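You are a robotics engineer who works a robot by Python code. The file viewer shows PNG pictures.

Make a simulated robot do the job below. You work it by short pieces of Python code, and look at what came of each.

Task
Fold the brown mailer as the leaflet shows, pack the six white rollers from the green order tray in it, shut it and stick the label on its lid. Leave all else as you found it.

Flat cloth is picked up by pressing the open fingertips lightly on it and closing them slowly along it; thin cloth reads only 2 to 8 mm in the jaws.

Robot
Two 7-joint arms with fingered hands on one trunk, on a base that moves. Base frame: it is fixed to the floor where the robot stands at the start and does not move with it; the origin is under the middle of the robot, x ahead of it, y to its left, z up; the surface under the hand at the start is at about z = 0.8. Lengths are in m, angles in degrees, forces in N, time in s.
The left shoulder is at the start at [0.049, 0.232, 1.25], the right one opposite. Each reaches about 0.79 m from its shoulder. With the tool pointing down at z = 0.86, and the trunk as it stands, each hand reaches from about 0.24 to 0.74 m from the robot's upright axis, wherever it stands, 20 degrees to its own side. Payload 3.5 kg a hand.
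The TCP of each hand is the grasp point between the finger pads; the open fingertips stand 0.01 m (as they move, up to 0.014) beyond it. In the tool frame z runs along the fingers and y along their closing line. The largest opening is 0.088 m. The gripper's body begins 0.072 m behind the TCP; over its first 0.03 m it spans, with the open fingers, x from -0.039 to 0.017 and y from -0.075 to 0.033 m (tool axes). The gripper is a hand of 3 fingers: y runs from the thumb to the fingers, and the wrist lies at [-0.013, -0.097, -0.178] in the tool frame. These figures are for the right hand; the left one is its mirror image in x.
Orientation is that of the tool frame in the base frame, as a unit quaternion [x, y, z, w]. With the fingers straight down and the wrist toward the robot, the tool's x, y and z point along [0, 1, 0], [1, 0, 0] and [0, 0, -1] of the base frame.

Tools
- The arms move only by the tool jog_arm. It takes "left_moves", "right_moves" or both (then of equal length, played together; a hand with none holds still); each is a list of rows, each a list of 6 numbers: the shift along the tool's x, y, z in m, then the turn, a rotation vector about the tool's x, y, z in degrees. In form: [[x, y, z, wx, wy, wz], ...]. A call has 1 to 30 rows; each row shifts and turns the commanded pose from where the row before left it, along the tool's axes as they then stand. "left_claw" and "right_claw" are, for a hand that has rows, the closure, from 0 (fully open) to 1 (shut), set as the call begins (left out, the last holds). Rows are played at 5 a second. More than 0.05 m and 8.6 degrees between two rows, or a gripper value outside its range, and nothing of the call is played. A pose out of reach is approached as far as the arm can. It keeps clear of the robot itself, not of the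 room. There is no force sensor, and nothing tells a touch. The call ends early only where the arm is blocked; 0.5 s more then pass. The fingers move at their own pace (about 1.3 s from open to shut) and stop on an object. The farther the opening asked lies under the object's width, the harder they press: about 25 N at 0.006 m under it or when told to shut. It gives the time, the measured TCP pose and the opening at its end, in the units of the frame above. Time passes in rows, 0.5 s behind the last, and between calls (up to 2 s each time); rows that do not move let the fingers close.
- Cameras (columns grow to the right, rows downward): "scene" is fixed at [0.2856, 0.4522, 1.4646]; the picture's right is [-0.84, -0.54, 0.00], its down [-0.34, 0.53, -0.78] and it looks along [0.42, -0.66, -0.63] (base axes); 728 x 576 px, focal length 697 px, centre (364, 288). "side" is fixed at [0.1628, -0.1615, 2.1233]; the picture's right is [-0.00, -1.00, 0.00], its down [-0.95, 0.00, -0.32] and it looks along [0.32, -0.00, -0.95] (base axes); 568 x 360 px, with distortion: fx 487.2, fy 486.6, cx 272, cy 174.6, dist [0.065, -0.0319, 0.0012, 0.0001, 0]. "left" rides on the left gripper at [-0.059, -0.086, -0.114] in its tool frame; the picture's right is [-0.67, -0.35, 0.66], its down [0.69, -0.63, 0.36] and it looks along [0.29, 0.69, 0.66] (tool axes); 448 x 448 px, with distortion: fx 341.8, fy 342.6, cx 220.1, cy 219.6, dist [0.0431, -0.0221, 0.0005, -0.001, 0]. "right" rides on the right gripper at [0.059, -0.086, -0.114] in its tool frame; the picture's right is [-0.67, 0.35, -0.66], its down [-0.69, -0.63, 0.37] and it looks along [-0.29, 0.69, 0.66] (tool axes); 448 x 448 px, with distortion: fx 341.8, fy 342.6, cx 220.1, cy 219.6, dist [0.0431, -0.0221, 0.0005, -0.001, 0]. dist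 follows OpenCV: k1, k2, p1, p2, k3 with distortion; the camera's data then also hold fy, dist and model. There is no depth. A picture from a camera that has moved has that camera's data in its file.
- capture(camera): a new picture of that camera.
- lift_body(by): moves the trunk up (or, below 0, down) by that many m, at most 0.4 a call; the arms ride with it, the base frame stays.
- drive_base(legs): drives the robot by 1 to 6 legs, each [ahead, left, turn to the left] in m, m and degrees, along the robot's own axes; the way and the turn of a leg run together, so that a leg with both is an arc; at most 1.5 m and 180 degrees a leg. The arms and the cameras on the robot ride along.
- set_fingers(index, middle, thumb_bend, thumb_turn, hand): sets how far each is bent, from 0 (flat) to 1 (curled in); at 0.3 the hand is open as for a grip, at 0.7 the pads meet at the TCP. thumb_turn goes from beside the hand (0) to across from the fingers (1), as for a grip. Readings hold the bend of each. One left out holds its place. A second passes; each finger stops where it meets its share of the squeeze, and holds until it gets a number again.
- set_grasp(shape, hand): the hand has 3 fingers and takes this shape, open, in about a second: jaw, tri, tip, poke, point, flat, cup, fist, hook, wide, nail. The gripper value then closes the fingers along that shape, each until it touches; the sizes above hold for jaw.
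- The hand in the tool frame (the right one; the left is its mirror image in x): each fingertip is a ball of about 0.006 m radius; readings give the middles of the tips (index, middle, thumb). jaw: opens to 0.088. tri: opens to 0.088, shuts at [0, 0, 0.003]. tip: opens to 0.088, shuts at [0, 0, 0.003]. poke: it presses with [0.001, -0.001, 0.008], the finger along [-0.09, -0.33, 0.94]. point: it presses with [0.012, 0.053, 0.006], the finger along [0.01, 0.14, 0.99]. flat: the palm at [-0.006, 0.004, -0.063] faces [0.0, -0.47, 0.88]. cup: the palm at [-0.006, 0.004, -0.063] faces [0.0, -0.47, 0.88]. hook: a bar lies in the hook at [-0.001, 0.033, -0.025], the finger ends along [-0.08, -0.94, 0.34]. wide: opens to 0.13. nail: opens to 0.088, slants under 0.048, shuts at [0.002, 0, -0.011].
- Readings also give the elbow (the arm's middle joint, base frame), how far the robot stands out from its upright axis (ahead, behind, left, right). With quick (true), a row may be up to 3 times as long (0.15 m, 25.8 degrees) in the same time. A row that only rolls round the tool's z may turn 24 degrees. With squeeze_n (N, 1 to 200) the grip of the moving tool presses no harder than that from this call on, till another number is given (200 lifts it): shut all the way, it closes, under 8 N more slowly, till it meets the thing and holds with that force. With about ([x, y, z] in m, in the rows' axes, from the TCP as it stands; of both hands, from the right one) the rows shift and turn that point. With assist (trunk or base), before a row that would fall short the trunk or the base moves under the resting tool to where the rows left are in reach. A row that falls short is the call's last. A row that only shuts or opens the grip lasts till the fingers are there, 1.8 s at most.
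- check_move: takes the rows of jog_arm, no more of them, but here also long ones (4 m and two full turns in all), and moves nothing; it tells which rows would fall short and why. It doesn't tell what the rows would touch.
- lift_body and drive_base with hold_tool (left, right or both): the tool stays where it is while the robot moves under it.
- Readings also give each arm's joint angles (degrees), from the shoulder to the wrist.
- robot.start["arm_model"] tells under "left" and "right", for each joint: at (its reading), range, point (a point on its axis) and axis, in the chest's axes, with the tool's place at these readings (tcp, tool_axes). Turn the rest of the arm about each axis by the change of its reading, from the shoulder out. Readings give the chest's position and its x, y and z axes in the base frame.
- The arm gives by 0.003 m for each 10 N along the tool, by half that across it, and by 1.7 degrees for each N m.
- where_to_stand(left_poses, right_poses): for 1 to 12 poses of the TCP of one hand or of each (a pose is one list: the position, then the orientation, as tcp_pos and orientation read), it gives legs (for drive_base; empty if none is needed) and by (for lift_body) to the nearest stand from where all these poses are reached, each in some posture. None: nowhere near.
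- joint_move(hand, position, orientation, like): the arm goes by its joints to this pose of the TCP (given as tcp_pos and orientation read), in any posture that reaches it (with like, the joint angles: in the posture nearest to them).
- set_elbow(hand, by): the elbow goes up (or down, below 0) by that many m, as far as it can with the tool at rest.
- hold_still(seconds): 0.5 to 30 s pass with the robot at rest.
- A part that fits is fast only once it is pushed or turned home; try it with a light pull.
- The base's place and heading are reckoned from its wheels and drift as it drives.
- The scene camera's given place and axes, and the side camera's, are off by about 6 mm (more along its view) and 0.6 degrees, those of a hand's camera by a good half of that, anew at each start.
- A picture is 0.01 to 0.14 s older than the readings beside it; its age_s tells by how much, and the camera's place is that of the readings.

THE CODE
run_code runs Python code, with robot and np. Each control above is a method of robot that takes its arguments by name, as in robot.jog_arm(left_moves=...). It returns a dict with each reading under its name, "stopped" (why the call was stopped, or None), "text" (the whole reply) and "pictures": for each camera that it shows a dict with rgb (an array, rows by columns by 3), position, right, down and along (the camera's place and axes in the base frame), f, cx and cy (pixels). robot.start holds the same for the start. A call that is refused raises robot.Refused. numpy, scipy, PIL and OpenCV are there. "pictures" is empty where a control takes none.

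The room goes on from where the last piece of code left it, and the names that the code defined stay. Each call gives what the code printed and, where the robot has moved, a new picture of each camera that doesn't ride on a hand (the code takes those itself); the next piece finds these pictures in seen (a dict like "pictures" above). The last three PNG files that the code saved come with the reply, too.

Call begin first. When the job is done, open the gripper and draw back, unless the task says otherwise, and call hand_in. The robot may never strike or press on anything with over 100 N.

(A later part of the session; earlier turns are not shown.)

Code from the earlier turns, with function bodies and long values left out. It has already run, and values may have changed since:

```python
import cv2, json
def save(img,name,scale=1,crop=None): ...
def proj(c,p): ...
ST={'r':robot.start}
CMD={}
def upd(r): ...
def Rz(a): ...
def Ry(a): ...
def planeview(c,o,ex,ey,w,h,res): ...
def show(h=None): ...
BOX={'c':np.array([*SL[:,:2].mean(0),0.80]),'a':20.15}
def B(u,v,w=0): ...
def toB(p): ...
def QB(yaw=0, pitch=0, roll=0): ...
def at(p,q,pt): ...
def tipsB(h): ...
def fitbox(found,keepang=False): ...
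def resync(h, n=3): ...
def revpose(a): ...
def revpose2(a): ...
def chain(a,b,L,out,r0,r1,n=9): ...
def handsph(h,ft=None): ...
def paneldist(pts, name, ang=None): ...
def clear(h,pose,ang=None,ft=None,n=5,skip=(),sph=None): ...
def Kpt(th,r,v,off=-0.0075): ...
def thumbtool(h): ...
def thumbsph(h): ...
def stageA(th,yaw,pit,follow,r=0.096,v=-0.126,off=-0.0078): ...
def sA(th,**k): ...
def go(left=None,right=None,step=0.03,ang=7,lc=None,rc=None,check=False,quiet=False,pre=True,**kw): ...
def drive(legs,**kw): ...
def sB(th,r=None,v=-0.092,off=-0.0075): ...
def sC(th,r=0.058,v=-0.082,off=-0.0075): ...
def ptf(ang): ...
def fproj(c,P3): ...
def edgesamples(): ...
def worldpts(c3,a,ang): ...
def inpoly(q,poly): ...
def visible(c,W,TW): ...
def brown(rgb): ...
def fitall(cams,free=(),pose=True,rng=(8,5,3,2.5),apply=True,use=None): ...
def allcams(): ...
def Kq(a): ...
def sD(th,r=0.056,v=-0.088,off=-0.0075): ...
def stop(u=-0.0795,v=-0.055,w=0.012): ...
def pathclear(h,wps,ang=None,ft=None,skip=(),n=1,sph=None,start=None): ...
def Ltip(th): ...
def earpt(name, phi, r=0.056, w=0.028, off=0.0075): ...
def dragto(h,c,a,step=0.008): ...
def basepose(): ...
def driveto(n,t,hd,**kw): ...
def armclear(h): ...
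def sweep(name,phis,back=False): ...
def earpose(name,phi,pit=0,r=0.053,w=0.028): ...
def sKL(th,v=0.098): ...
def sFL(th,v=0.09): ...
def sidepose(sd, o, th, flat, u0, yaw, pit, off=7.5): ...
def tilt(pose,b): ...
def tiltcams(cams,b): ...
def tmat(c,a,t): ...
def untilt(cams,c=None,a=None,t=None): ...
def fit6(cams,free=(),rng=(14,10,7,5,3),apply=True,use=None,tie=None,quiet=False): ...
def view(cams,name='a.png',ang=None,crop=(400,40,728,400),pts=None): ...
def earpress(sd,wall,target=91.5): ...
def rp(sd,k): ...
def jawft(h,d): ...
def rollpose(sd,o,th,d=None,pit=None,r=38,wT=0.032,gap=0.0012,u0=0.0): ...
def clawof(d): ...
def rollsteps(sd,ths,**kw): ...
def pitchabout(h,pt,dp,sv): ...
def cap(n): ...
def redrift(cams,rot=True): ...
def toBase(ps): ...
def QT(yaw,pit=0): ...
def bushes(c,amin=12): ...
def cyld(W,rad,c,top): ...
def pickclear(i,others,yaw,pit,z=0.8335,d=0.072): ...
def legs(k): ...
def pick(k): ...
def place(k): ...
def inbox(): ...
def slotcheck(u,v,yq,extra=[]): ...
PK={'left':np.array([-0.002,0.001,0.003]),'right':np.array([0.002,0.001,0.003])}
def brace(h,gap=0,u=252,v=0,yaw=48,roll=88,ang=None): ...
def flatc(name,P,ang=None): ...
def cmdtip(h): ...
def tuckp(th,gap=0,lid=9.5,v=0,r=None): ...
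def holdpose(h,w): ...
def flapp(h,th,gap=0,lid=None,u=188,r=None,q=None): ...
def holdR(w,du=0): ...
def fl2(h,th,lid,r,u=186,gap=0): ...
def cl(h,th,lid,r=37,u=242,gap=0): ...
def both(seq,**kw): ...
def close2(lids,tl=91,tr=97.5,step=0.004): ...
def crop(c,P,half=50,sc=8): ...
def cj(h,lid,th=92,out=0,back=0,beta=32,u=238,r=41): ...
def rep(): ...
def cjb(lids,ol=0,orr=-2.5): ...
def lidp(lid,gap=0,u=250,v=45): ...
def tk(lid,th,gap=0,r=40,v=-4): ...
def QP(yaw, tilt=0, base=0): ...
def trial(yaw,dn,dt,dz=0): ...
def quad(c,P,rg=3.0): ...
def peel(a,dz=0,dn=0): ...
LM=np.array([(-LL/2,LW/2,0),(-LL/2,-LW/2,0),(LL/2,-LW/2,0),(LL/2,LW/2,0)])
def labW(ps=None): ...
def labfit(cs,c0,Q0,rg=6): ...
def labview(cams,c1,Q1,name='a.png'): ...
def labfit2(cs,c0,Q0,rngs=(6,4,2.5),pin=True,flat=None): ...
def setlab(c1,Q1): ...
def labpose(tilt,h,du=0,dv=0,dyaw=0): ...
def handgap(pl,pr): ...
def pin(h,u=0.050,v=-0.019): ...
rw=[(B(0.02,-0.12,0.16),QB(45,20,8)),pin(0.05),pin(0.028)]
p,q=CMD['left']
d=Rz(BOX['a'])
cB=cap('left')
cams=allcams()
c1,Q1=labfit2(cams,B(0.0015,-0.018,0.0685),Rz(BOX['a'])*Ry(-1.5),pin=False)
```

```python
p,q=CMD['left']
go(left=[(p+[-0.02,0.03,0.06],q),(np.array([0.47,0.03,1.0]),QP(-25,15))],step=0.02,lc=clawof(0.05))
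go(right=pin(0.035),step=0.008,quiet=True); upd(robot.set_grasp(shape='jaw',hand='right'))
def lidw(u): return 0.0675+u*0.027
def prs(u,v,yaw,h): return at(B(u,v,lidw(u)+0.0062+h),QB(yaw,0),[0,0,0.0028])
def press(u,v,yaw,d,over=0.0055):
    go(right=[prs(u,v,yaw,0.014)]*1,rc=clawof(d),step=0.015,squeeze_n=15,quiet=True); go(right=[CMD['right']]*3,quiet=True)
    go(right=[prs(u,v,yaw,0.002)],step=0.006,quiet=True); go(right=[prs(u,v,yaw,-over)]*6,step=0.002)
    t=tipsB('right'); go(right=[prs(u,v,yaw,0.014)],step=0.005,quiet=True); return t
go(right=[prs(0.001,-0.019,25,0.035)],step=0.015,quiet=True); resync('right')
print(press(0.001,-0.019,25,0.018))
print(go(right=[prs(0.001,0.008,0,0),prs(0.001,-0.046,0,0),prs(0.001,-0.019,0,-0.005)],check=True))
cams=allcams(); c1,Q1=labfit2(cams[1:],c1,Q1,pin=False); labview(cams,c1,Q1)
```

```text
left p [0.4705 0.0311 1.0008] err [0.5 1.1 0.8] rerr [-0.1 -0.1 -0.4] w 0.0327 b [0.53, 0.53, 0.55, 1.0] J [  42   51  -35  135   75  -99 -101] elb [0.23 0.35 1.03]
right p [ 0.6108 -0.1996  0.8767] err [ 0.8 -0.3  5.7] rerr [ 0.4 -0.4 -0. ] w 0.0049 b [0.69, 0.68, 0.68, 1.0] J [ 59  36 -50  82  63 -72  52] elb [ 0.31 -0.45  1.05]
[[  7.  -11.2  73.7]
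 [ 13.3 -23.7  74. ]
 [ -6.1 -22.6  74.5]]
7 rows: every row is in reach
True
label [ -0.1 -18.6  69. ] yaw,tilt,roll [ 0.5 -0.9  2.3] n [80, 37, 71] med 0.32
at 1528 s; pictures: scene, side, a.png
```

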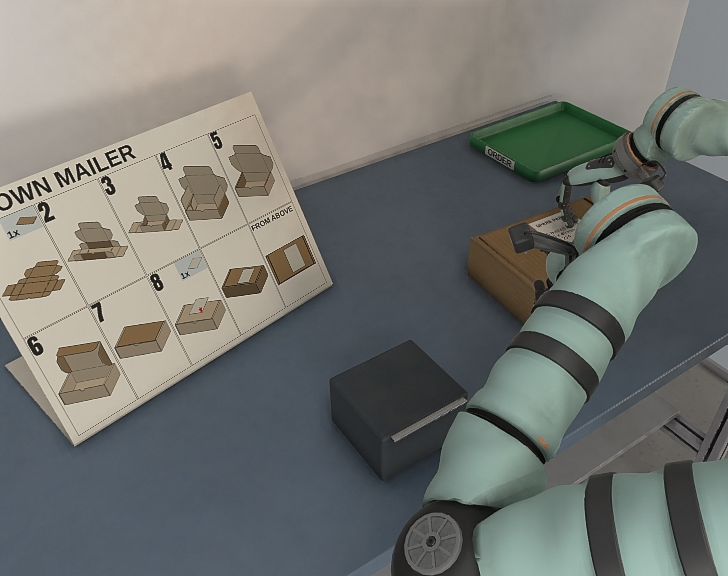

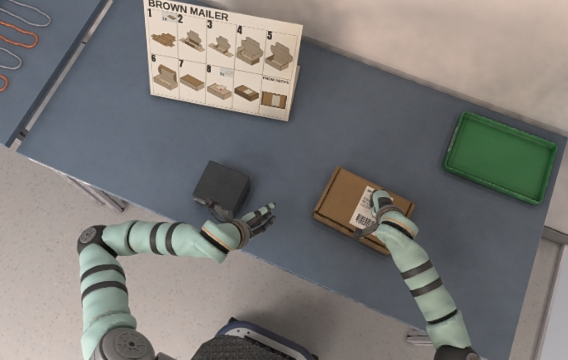

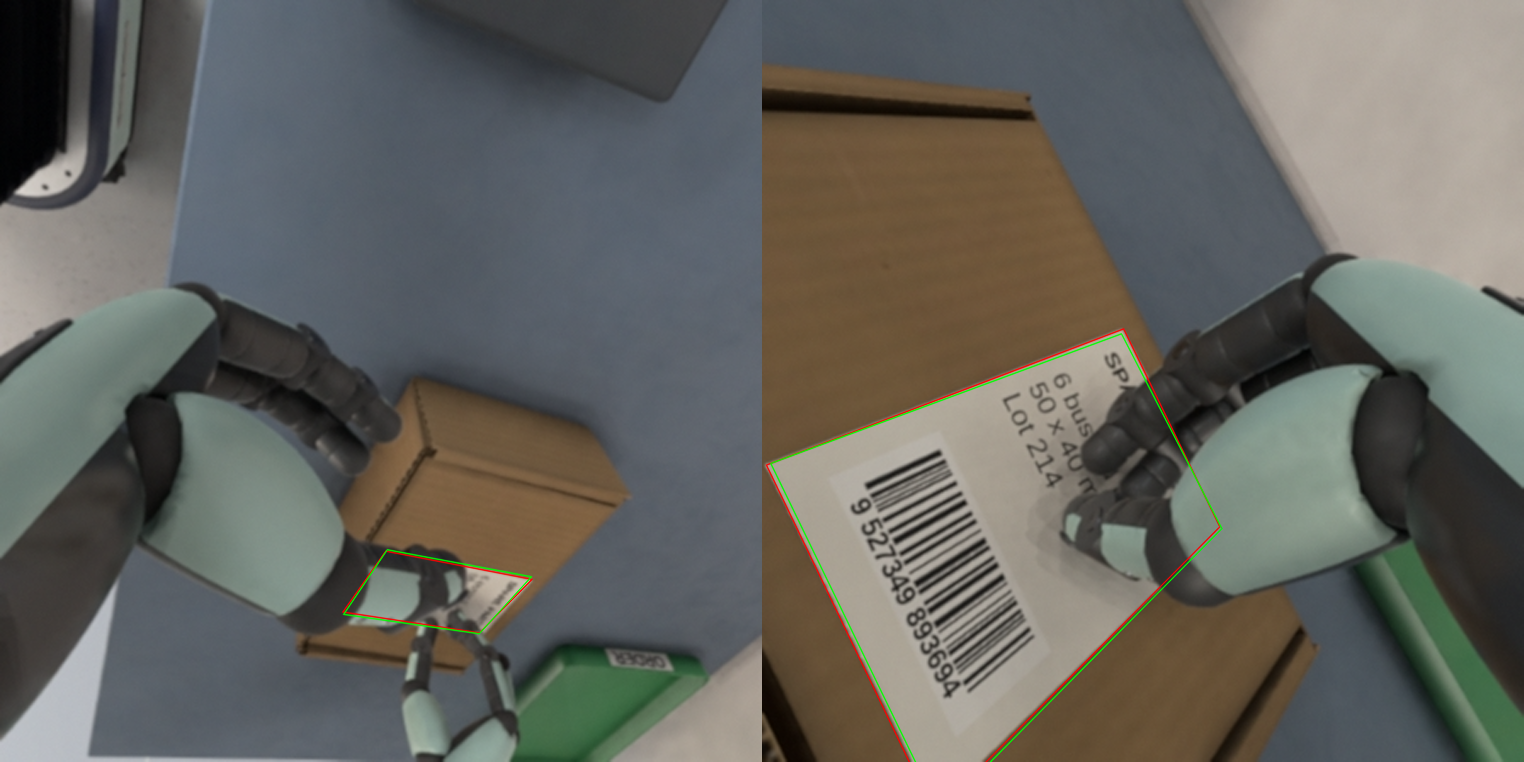

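```python
def prs(u,v,yaw,h): return at(B(u,v,lidw(u)+0.0062+h),QB(yaw,1.5),[-0.001,0,0.0026])
for d,vs in ((0.092,(0.007,-0.019,-0.045)),(0.04,(-0.045,0.007))):
    for v in vs: print(d,v,press(0.001,v,0,d,over=0.0048).tolist())
go(right=[prs(0.001,-0.019,10,0.03)],step=0.015,quiet=True)
cams=allcams(); fitall(cams,free=['lid']); c1,Q1=labfit2(cams[1:],c1,Q1,pin=False); labview(cams,c1,Q1)
```

```text
right p [ 0.6117 -0.1725  0.8781] err [-0.4 -0.1  6.6] rerr [-0.4 -1.1  0. ] w 0.0791 b [0.34, 0.34, 0.35, 0.98] J [ 61  28 -52  81  51 -90  90] elb [ 0.32 -0.4   1.04]
0.092 0.007 [[46.0, 13.7, 76.2], [46.3, -1.0, 77.2], [-45.4, 8.2, 73.9]]
right p [ 0.6087 -0.1989  0.8777] err [-1.3 -0.6  6.2] rerr [-0.3 -1.3 -0.1] w 0.0785 b [0.34, 0.34, 0.35, 0.98] J [ 59  32 -52  84  52 -90  89] elb [ 0.32 -0.42  1.04]
0.092 -0.019 [[45.2, -13.0, 75.9], [45.8, -28.4, 75.7], [-46.2, -18.2, 73.3]]
right p [ 0.6064 -0.2236  0.877 ] err [-1.5  0.7  5.5] rerr [-0.4 -1.   0.1] w 0.0797 b [0.34, 0.34, 0.33, 0.98] J [ 57  36 -50  87  53 -88  87] elb [ 0.31 -0.44  1.05]
0.092 -0.045 [[44.8, -37.6, 74.9], [44.2, -51.7, 76.0], [-47.2, -44.2, 72.6]]
right p [ 0.6069 -0.2235  0.8776] err [-0.9  0.7  6.1] rerr [-0.1 -0.   0.1] w 0.0275 b [0.58, 0.58, 0.58, 1.0] J [ 58  35 -50  86  54 -89  86] elb [ 0.31 -0.44  1.04]
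0.04 -0.045 [[18.1, -39.3, 75.0], [18.5, -52.8, 75.3], [-21.3, -43.2, 73.8]]
right p [ 0.6112 -0.1746  0.8779] err [-0.9 -2.2  6.4] rerr [-0.1 -0.3  0.1] w 0.0277 b [0.58, 0.58, 0.57, 1.0] J [ 61  28 -52  81  52 -91  89] elb [ 0.33 -0.4   1.04]
0.04 0.007 [[19.0, 9.7, 75.2], [18.8, -3.5, 75.2], [-20.0, 4.7, 75.3]]
fit [ 611.3 -180.    -4.5] {'lid': (90.8, 0.1)} n [481, 139, 316, 449] med 0.48
label [ -1.5 -19.8  68. ] yaw,tilt,roll [-0.2 -2.   0.2] n [81, 39, 52] med 0.29
at 1558 s; pictures: scene, side, a.png
```

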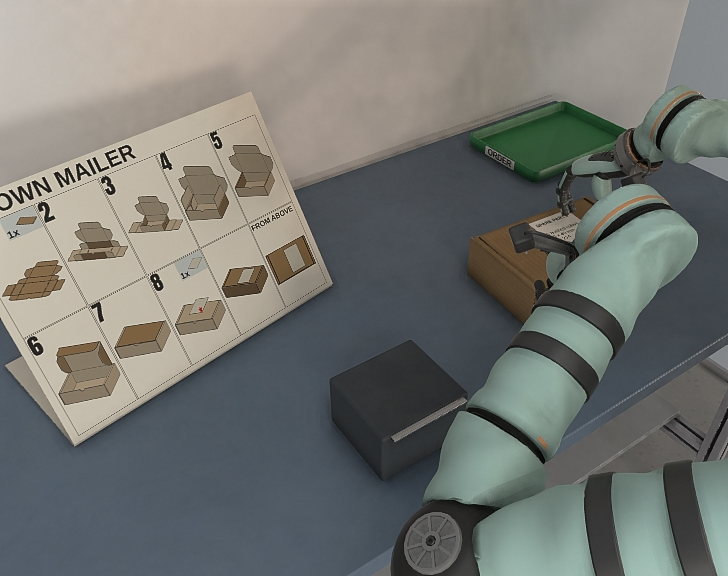

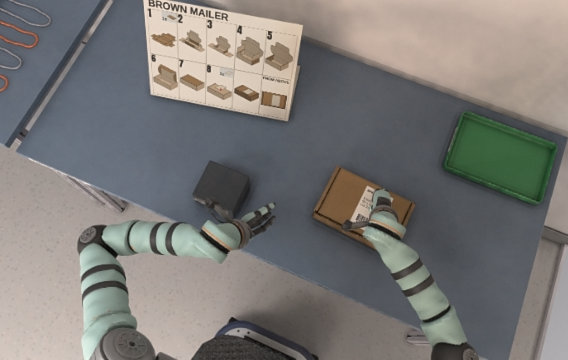

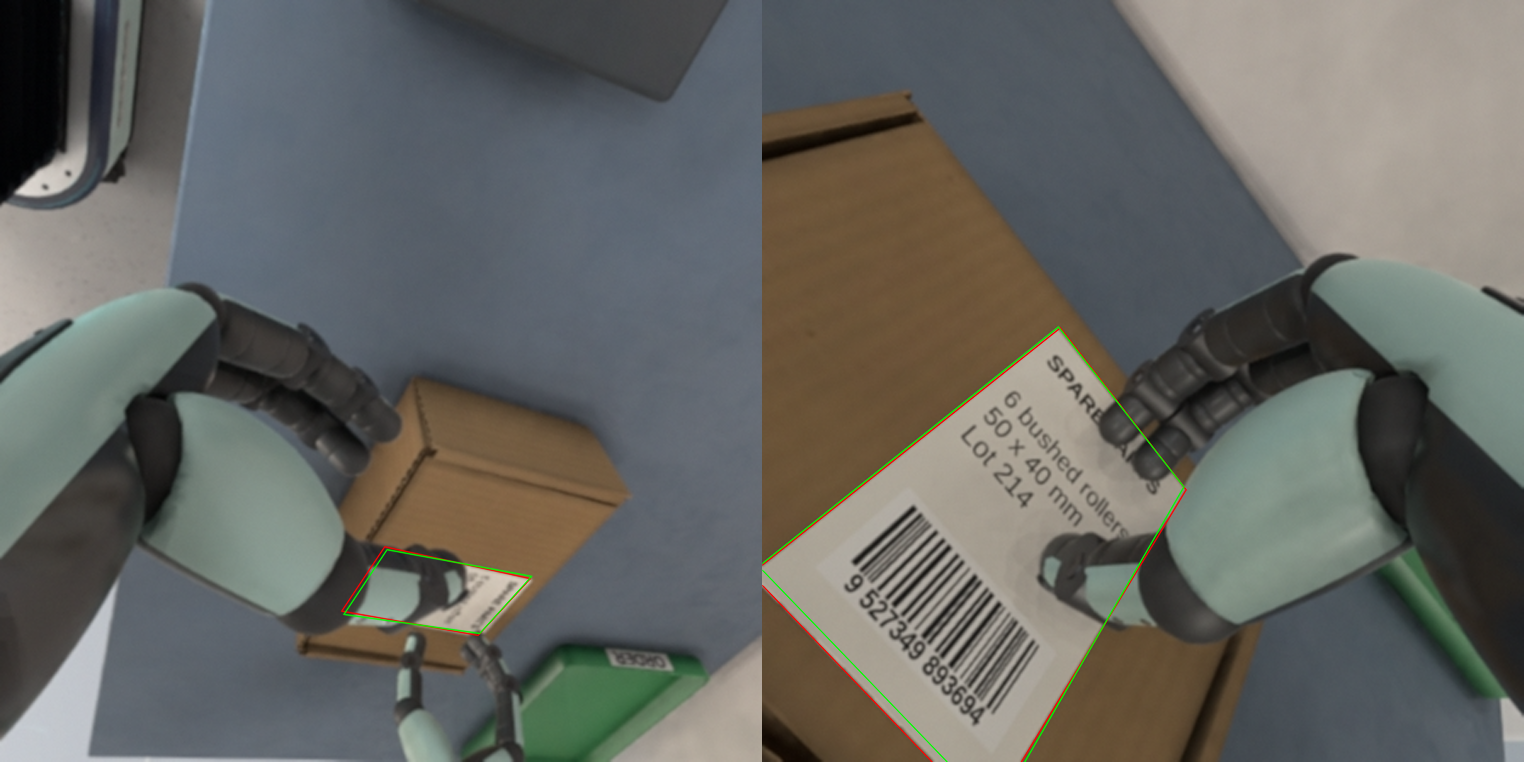

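```python
hov=CMD['right']; cb=cap('right'); sb=cap('side')
go(right=[prs(0.001,-0.023,10,0.004)],step=0.01,quiet=True); go(right=[prs(0.001,-0.023,10,-0.0005)]*2,step=0.002); print(tipsB('right'))
ca=cap('right')
go(right=[prs(0.001,-0.015,10,-0.0005)]*2,step=0.002); print(tipsB('right')); cm=cap('right')
go(right=[prs(0.001,-0.015,10,0.012),hov],step=0.006,quiet=True)
cc=cap('right'); sc_=cap('side')
save(np.vstack([np.hstack([ca['rgb'],cm['rgb']]),np.hstack([cb['rgb'],cc['rgb']])]),'a.png',1.3)
for c in (cb,cc): print(np.round(quad(c,proj(c,c1+Q1.apply(LM)),rg=5)[3],1))
cams=allcams(); fitall(cams,free=['lid']); labfit2(cams[1:],c1,Q1,pin=False);
```

```text
right p [ 0.6102 -0.2018  0.8785] err [-0.2  0.2  2.7] rerr [ 0.1 -0.3  0.2] w 0.0285 b [0.57, 0.58, 0.57, 1.0] J [ 59  35 -51  85  56 -81  75] elb [ 0.31 -0.43  1.05]
[[ 19.8 -13.6  75.7]
 [ 20.5 -27.7  75.8]
 [-19.1 -25.4  76.1]]
right p [ 0.6101 -0.1974  0.8787] err [-0.8 -3.3  2.9] rerr [-0.  -0.3  0.2] w 0.0279 b [0.59, 0.58, 0.57, 1.0] J [ 59  34 -52  85  55 -81  75] elb [ 0.31 -0.43  1.04]
[[ 17.6  -9.4  77.2]
 [ 21.5 -22.8  77.2]
 [-19.5 -21.   76.3]]
[173.8 192.7]
[172.2 191.8]
fit [ 611.7 -179.8   -4.4] {'lid': (90.8, 0.1)} n [476, 138, 335, 449] med 0.51
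label [ -1.3 -19.5  68.2] yaw,tilt,roll [-0.3 -1.5  0.8] n [79, 40, 51] med 0.45
at 1563 s; pictures: scene, side, a.png
```

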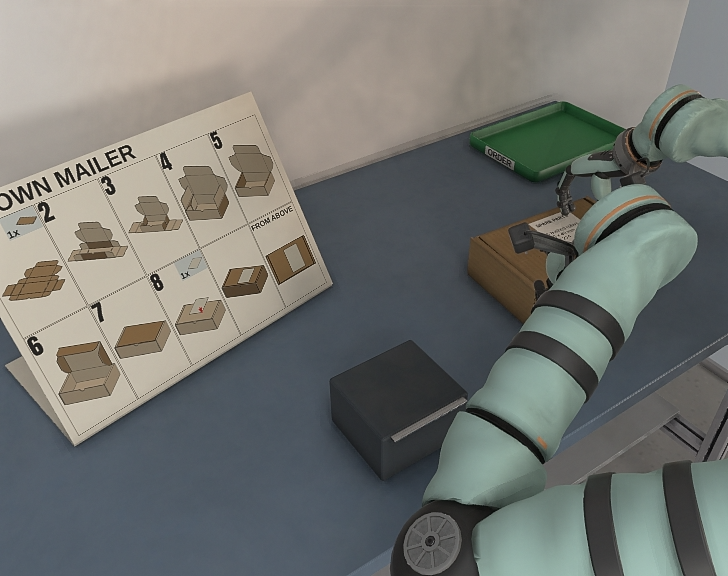

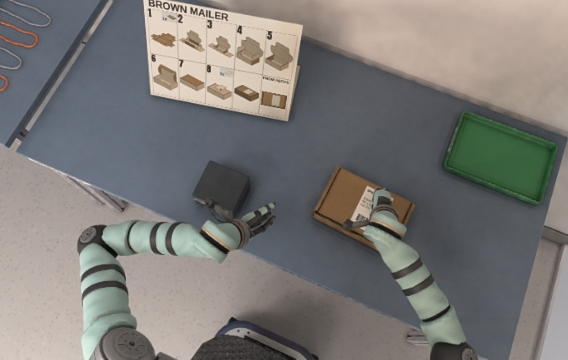

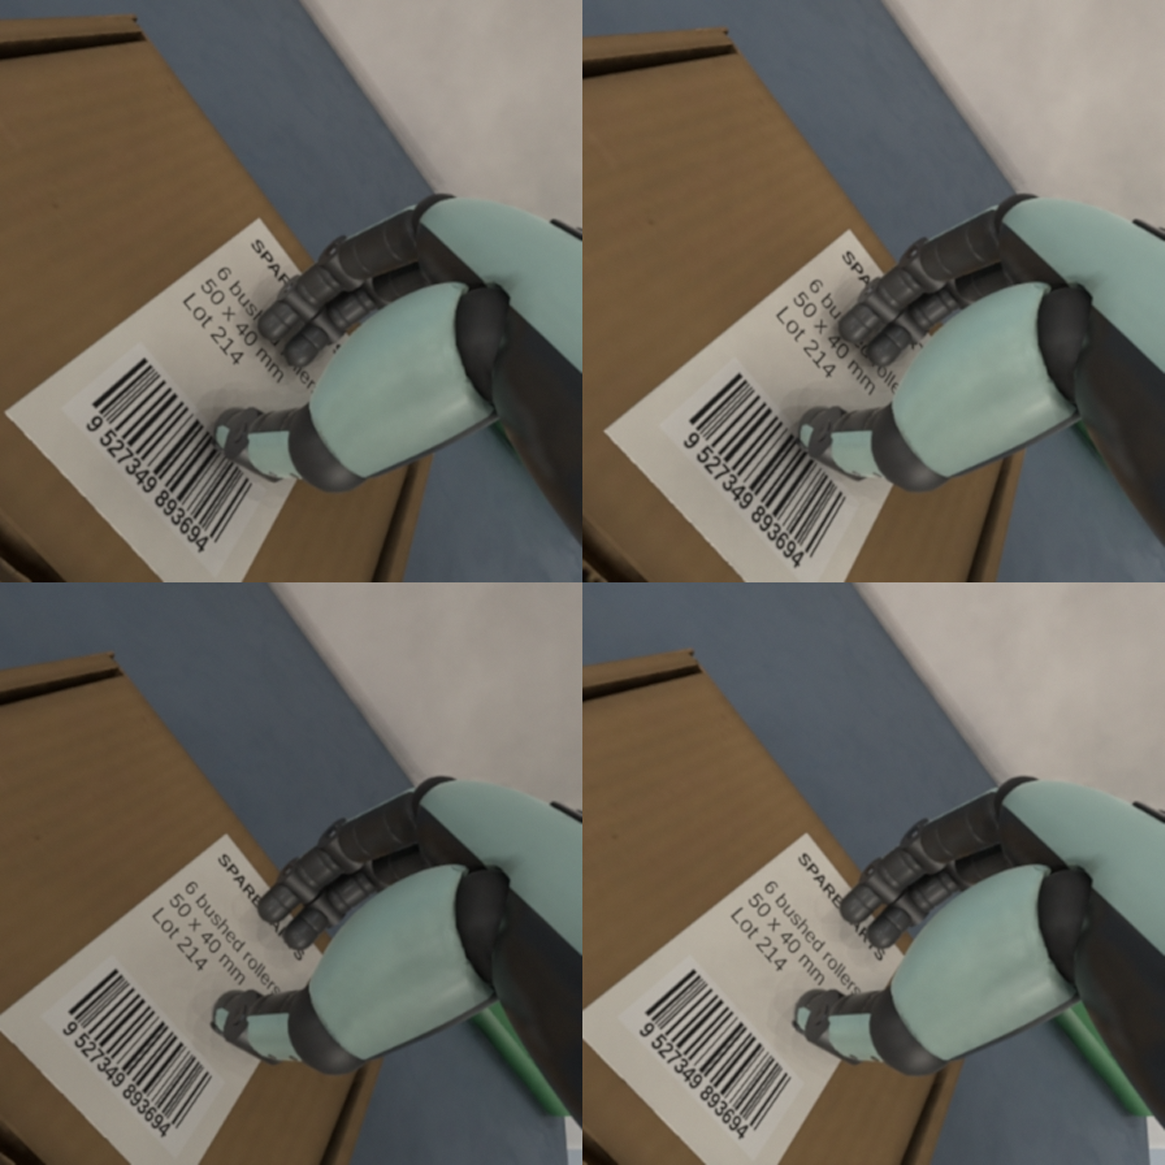

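```python
go(right=[(B(-0.02,-0.06,0.17),QB(20,10)),(np.array([0.50,-0.36,1.02]),QT(40,15))],left=[(np.array([0.45,0.12,1.04]),QP(-25,15)),(np.array([0.42,0.26,1.10]),QP(-25,15))],rc=0,lc=0)
upd(robot.hold_still(seconds=15))
cams=allcams(); fitall(cams[1:],free=['lid','K','F']); c1,Q1=labfit2(cams[1:],c1,Q1,pin=False)
S0=robot.start['pictures']
save(np.hstack([S0['scene']['rgb'],cams[2]['rgb']]),'a.png',1.2)
save(np.hstack([S0['side']['rgb'],cams[3]['rgb']]),'b.png',1.6)
top=planeview(cams[3],B(0.1,0.14,0.068),Rz(BOX['a']).apply([0,-1,0]),Rz(BOX['a']).apply([-1,0,0]),0.28,0.2,0.0004)
s=cv2.resize(cams[2]['rgb'][185:335,455:670],None,fx=500/150,fy=500/150,interpolation=cv2.INTER_CUBIC)
save(np.hstack([top[:500],s[:500],cv2.resize(cams[1]['rgb'],(500,500))]),'c.png')
```

```text
left p [0.4197 0.2628 1.1006] err [-0.3  2.8  0.6] rerr [-0.2  0.1  0.1] w 0.0822 b [0.33, 0.3, 0.33, 0.98] J [  -5   77   33  129  119  -89 -142] elb [0.05 0.45 1.12]
right p [ 0.5009 -0.3554  1.0191] err [ 0.9  4.6 -0.9] rerr [-0.1 -0.4 -0.2] w 0.0812 b [0.31, 0.3, 0.34, 0.97] J [ 36  83 -27 116  99 -48  12] elb [ 0.16 -0.62  1.16]
fit [ 609.6 -181.7   -5. ] {'lid': (92.3, 0.2), 'K': (89.2, 0.2), 'F': (90.5, 0.2)} n [523, 283, 633] med 0.41
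label [  0.9 -18.1  68.6] yaw,tilt,roll [ 0. -2. -0.] n [119, 106, 120] med 0.38
at 1582 s; pictures: scene, side, a.png, b.png, c.png
```

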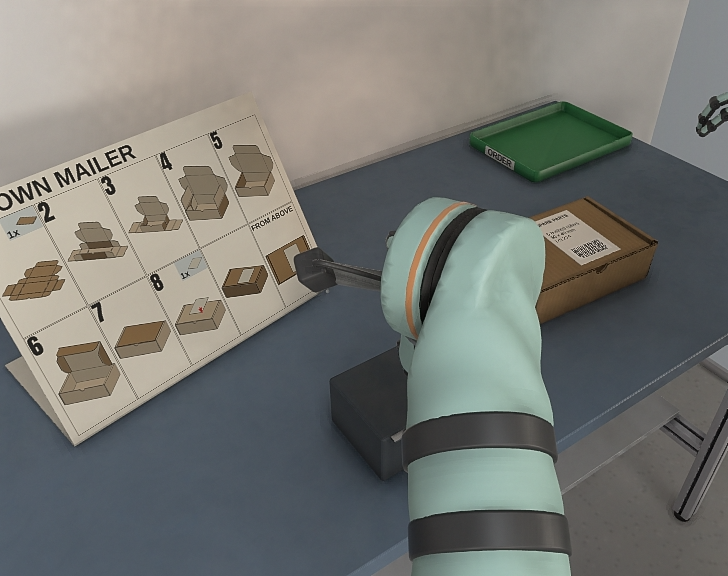

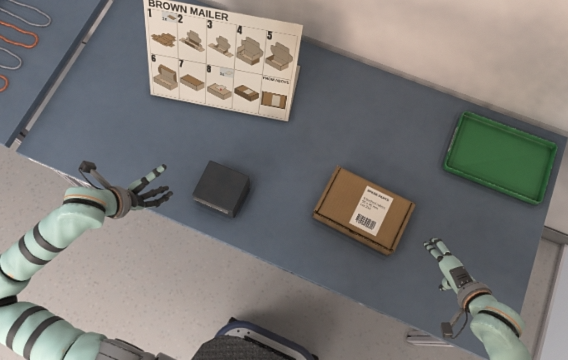

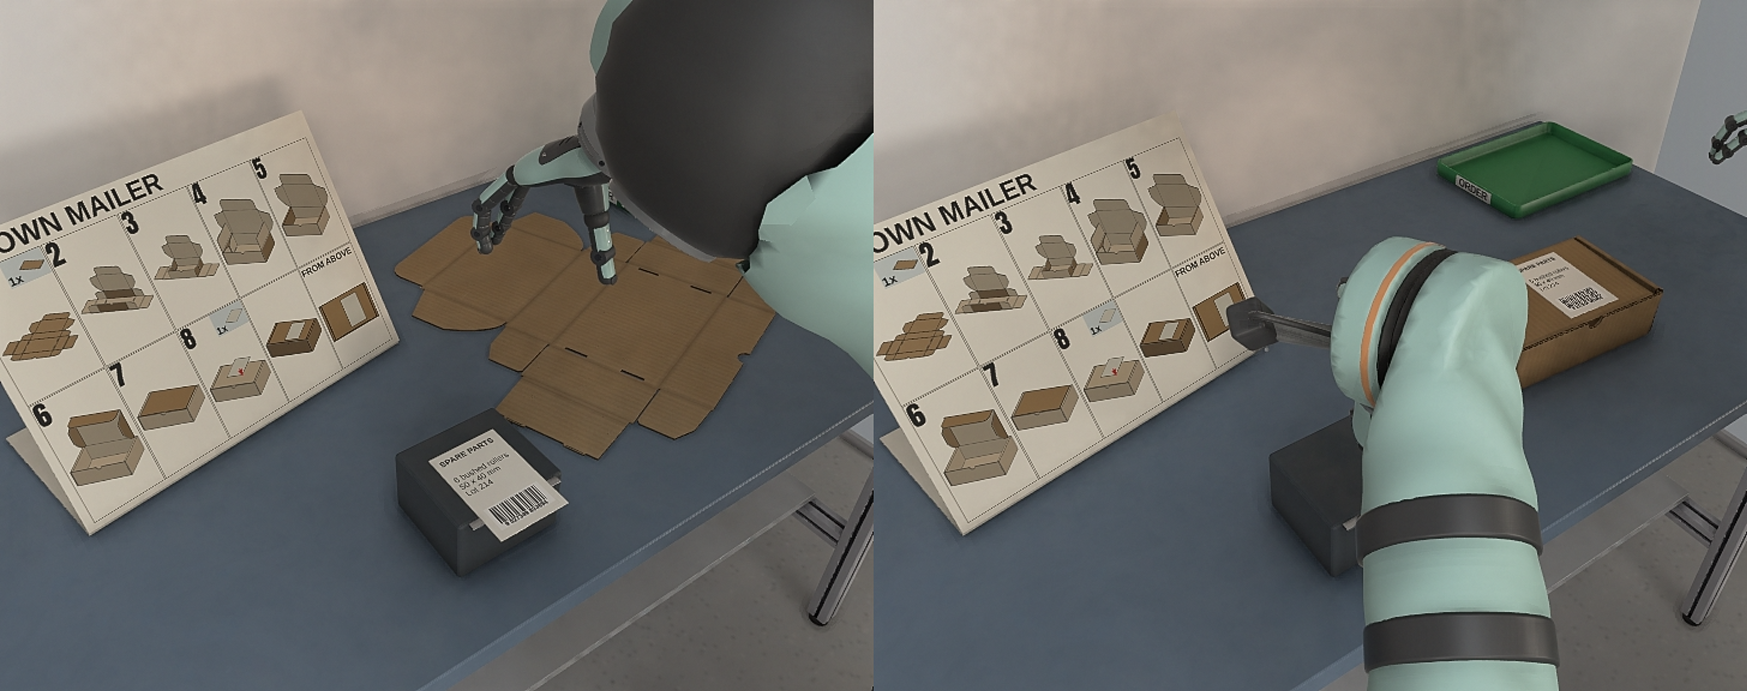

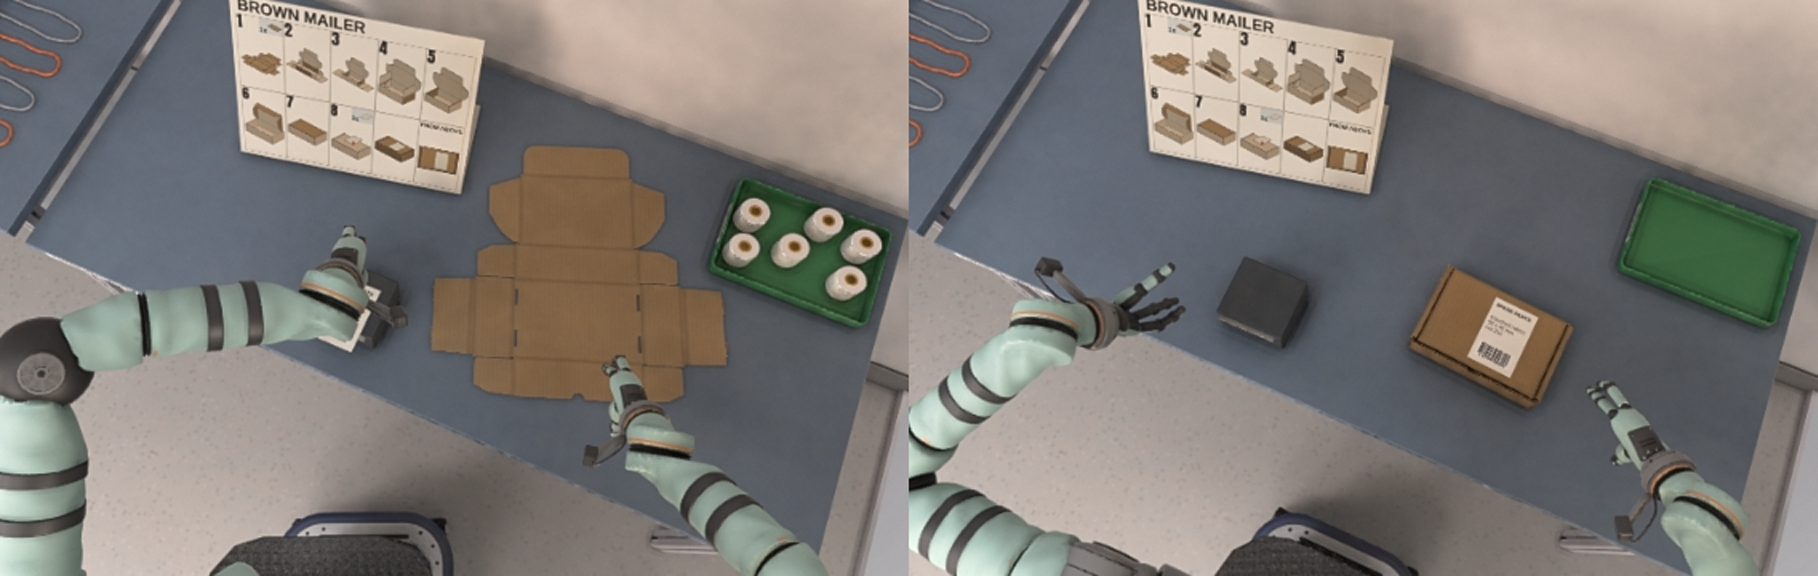

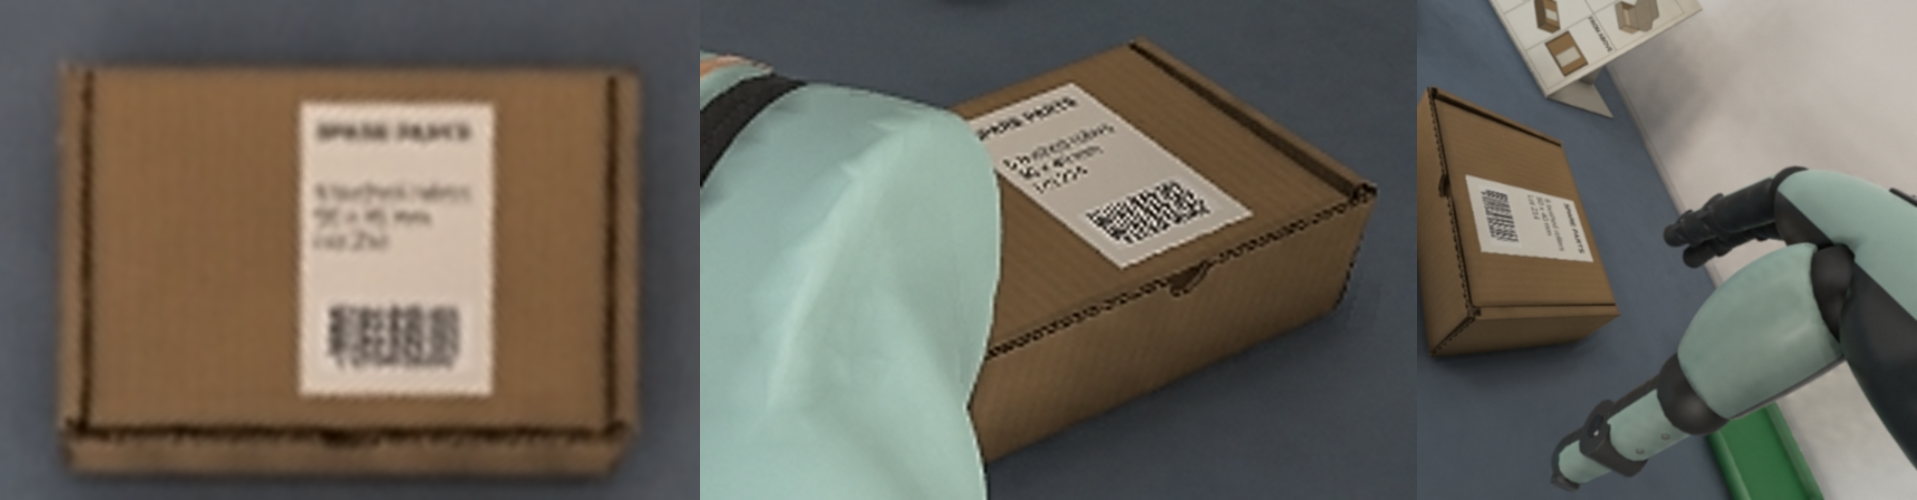

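Request:
hand_in()

```text
Handed in.
```

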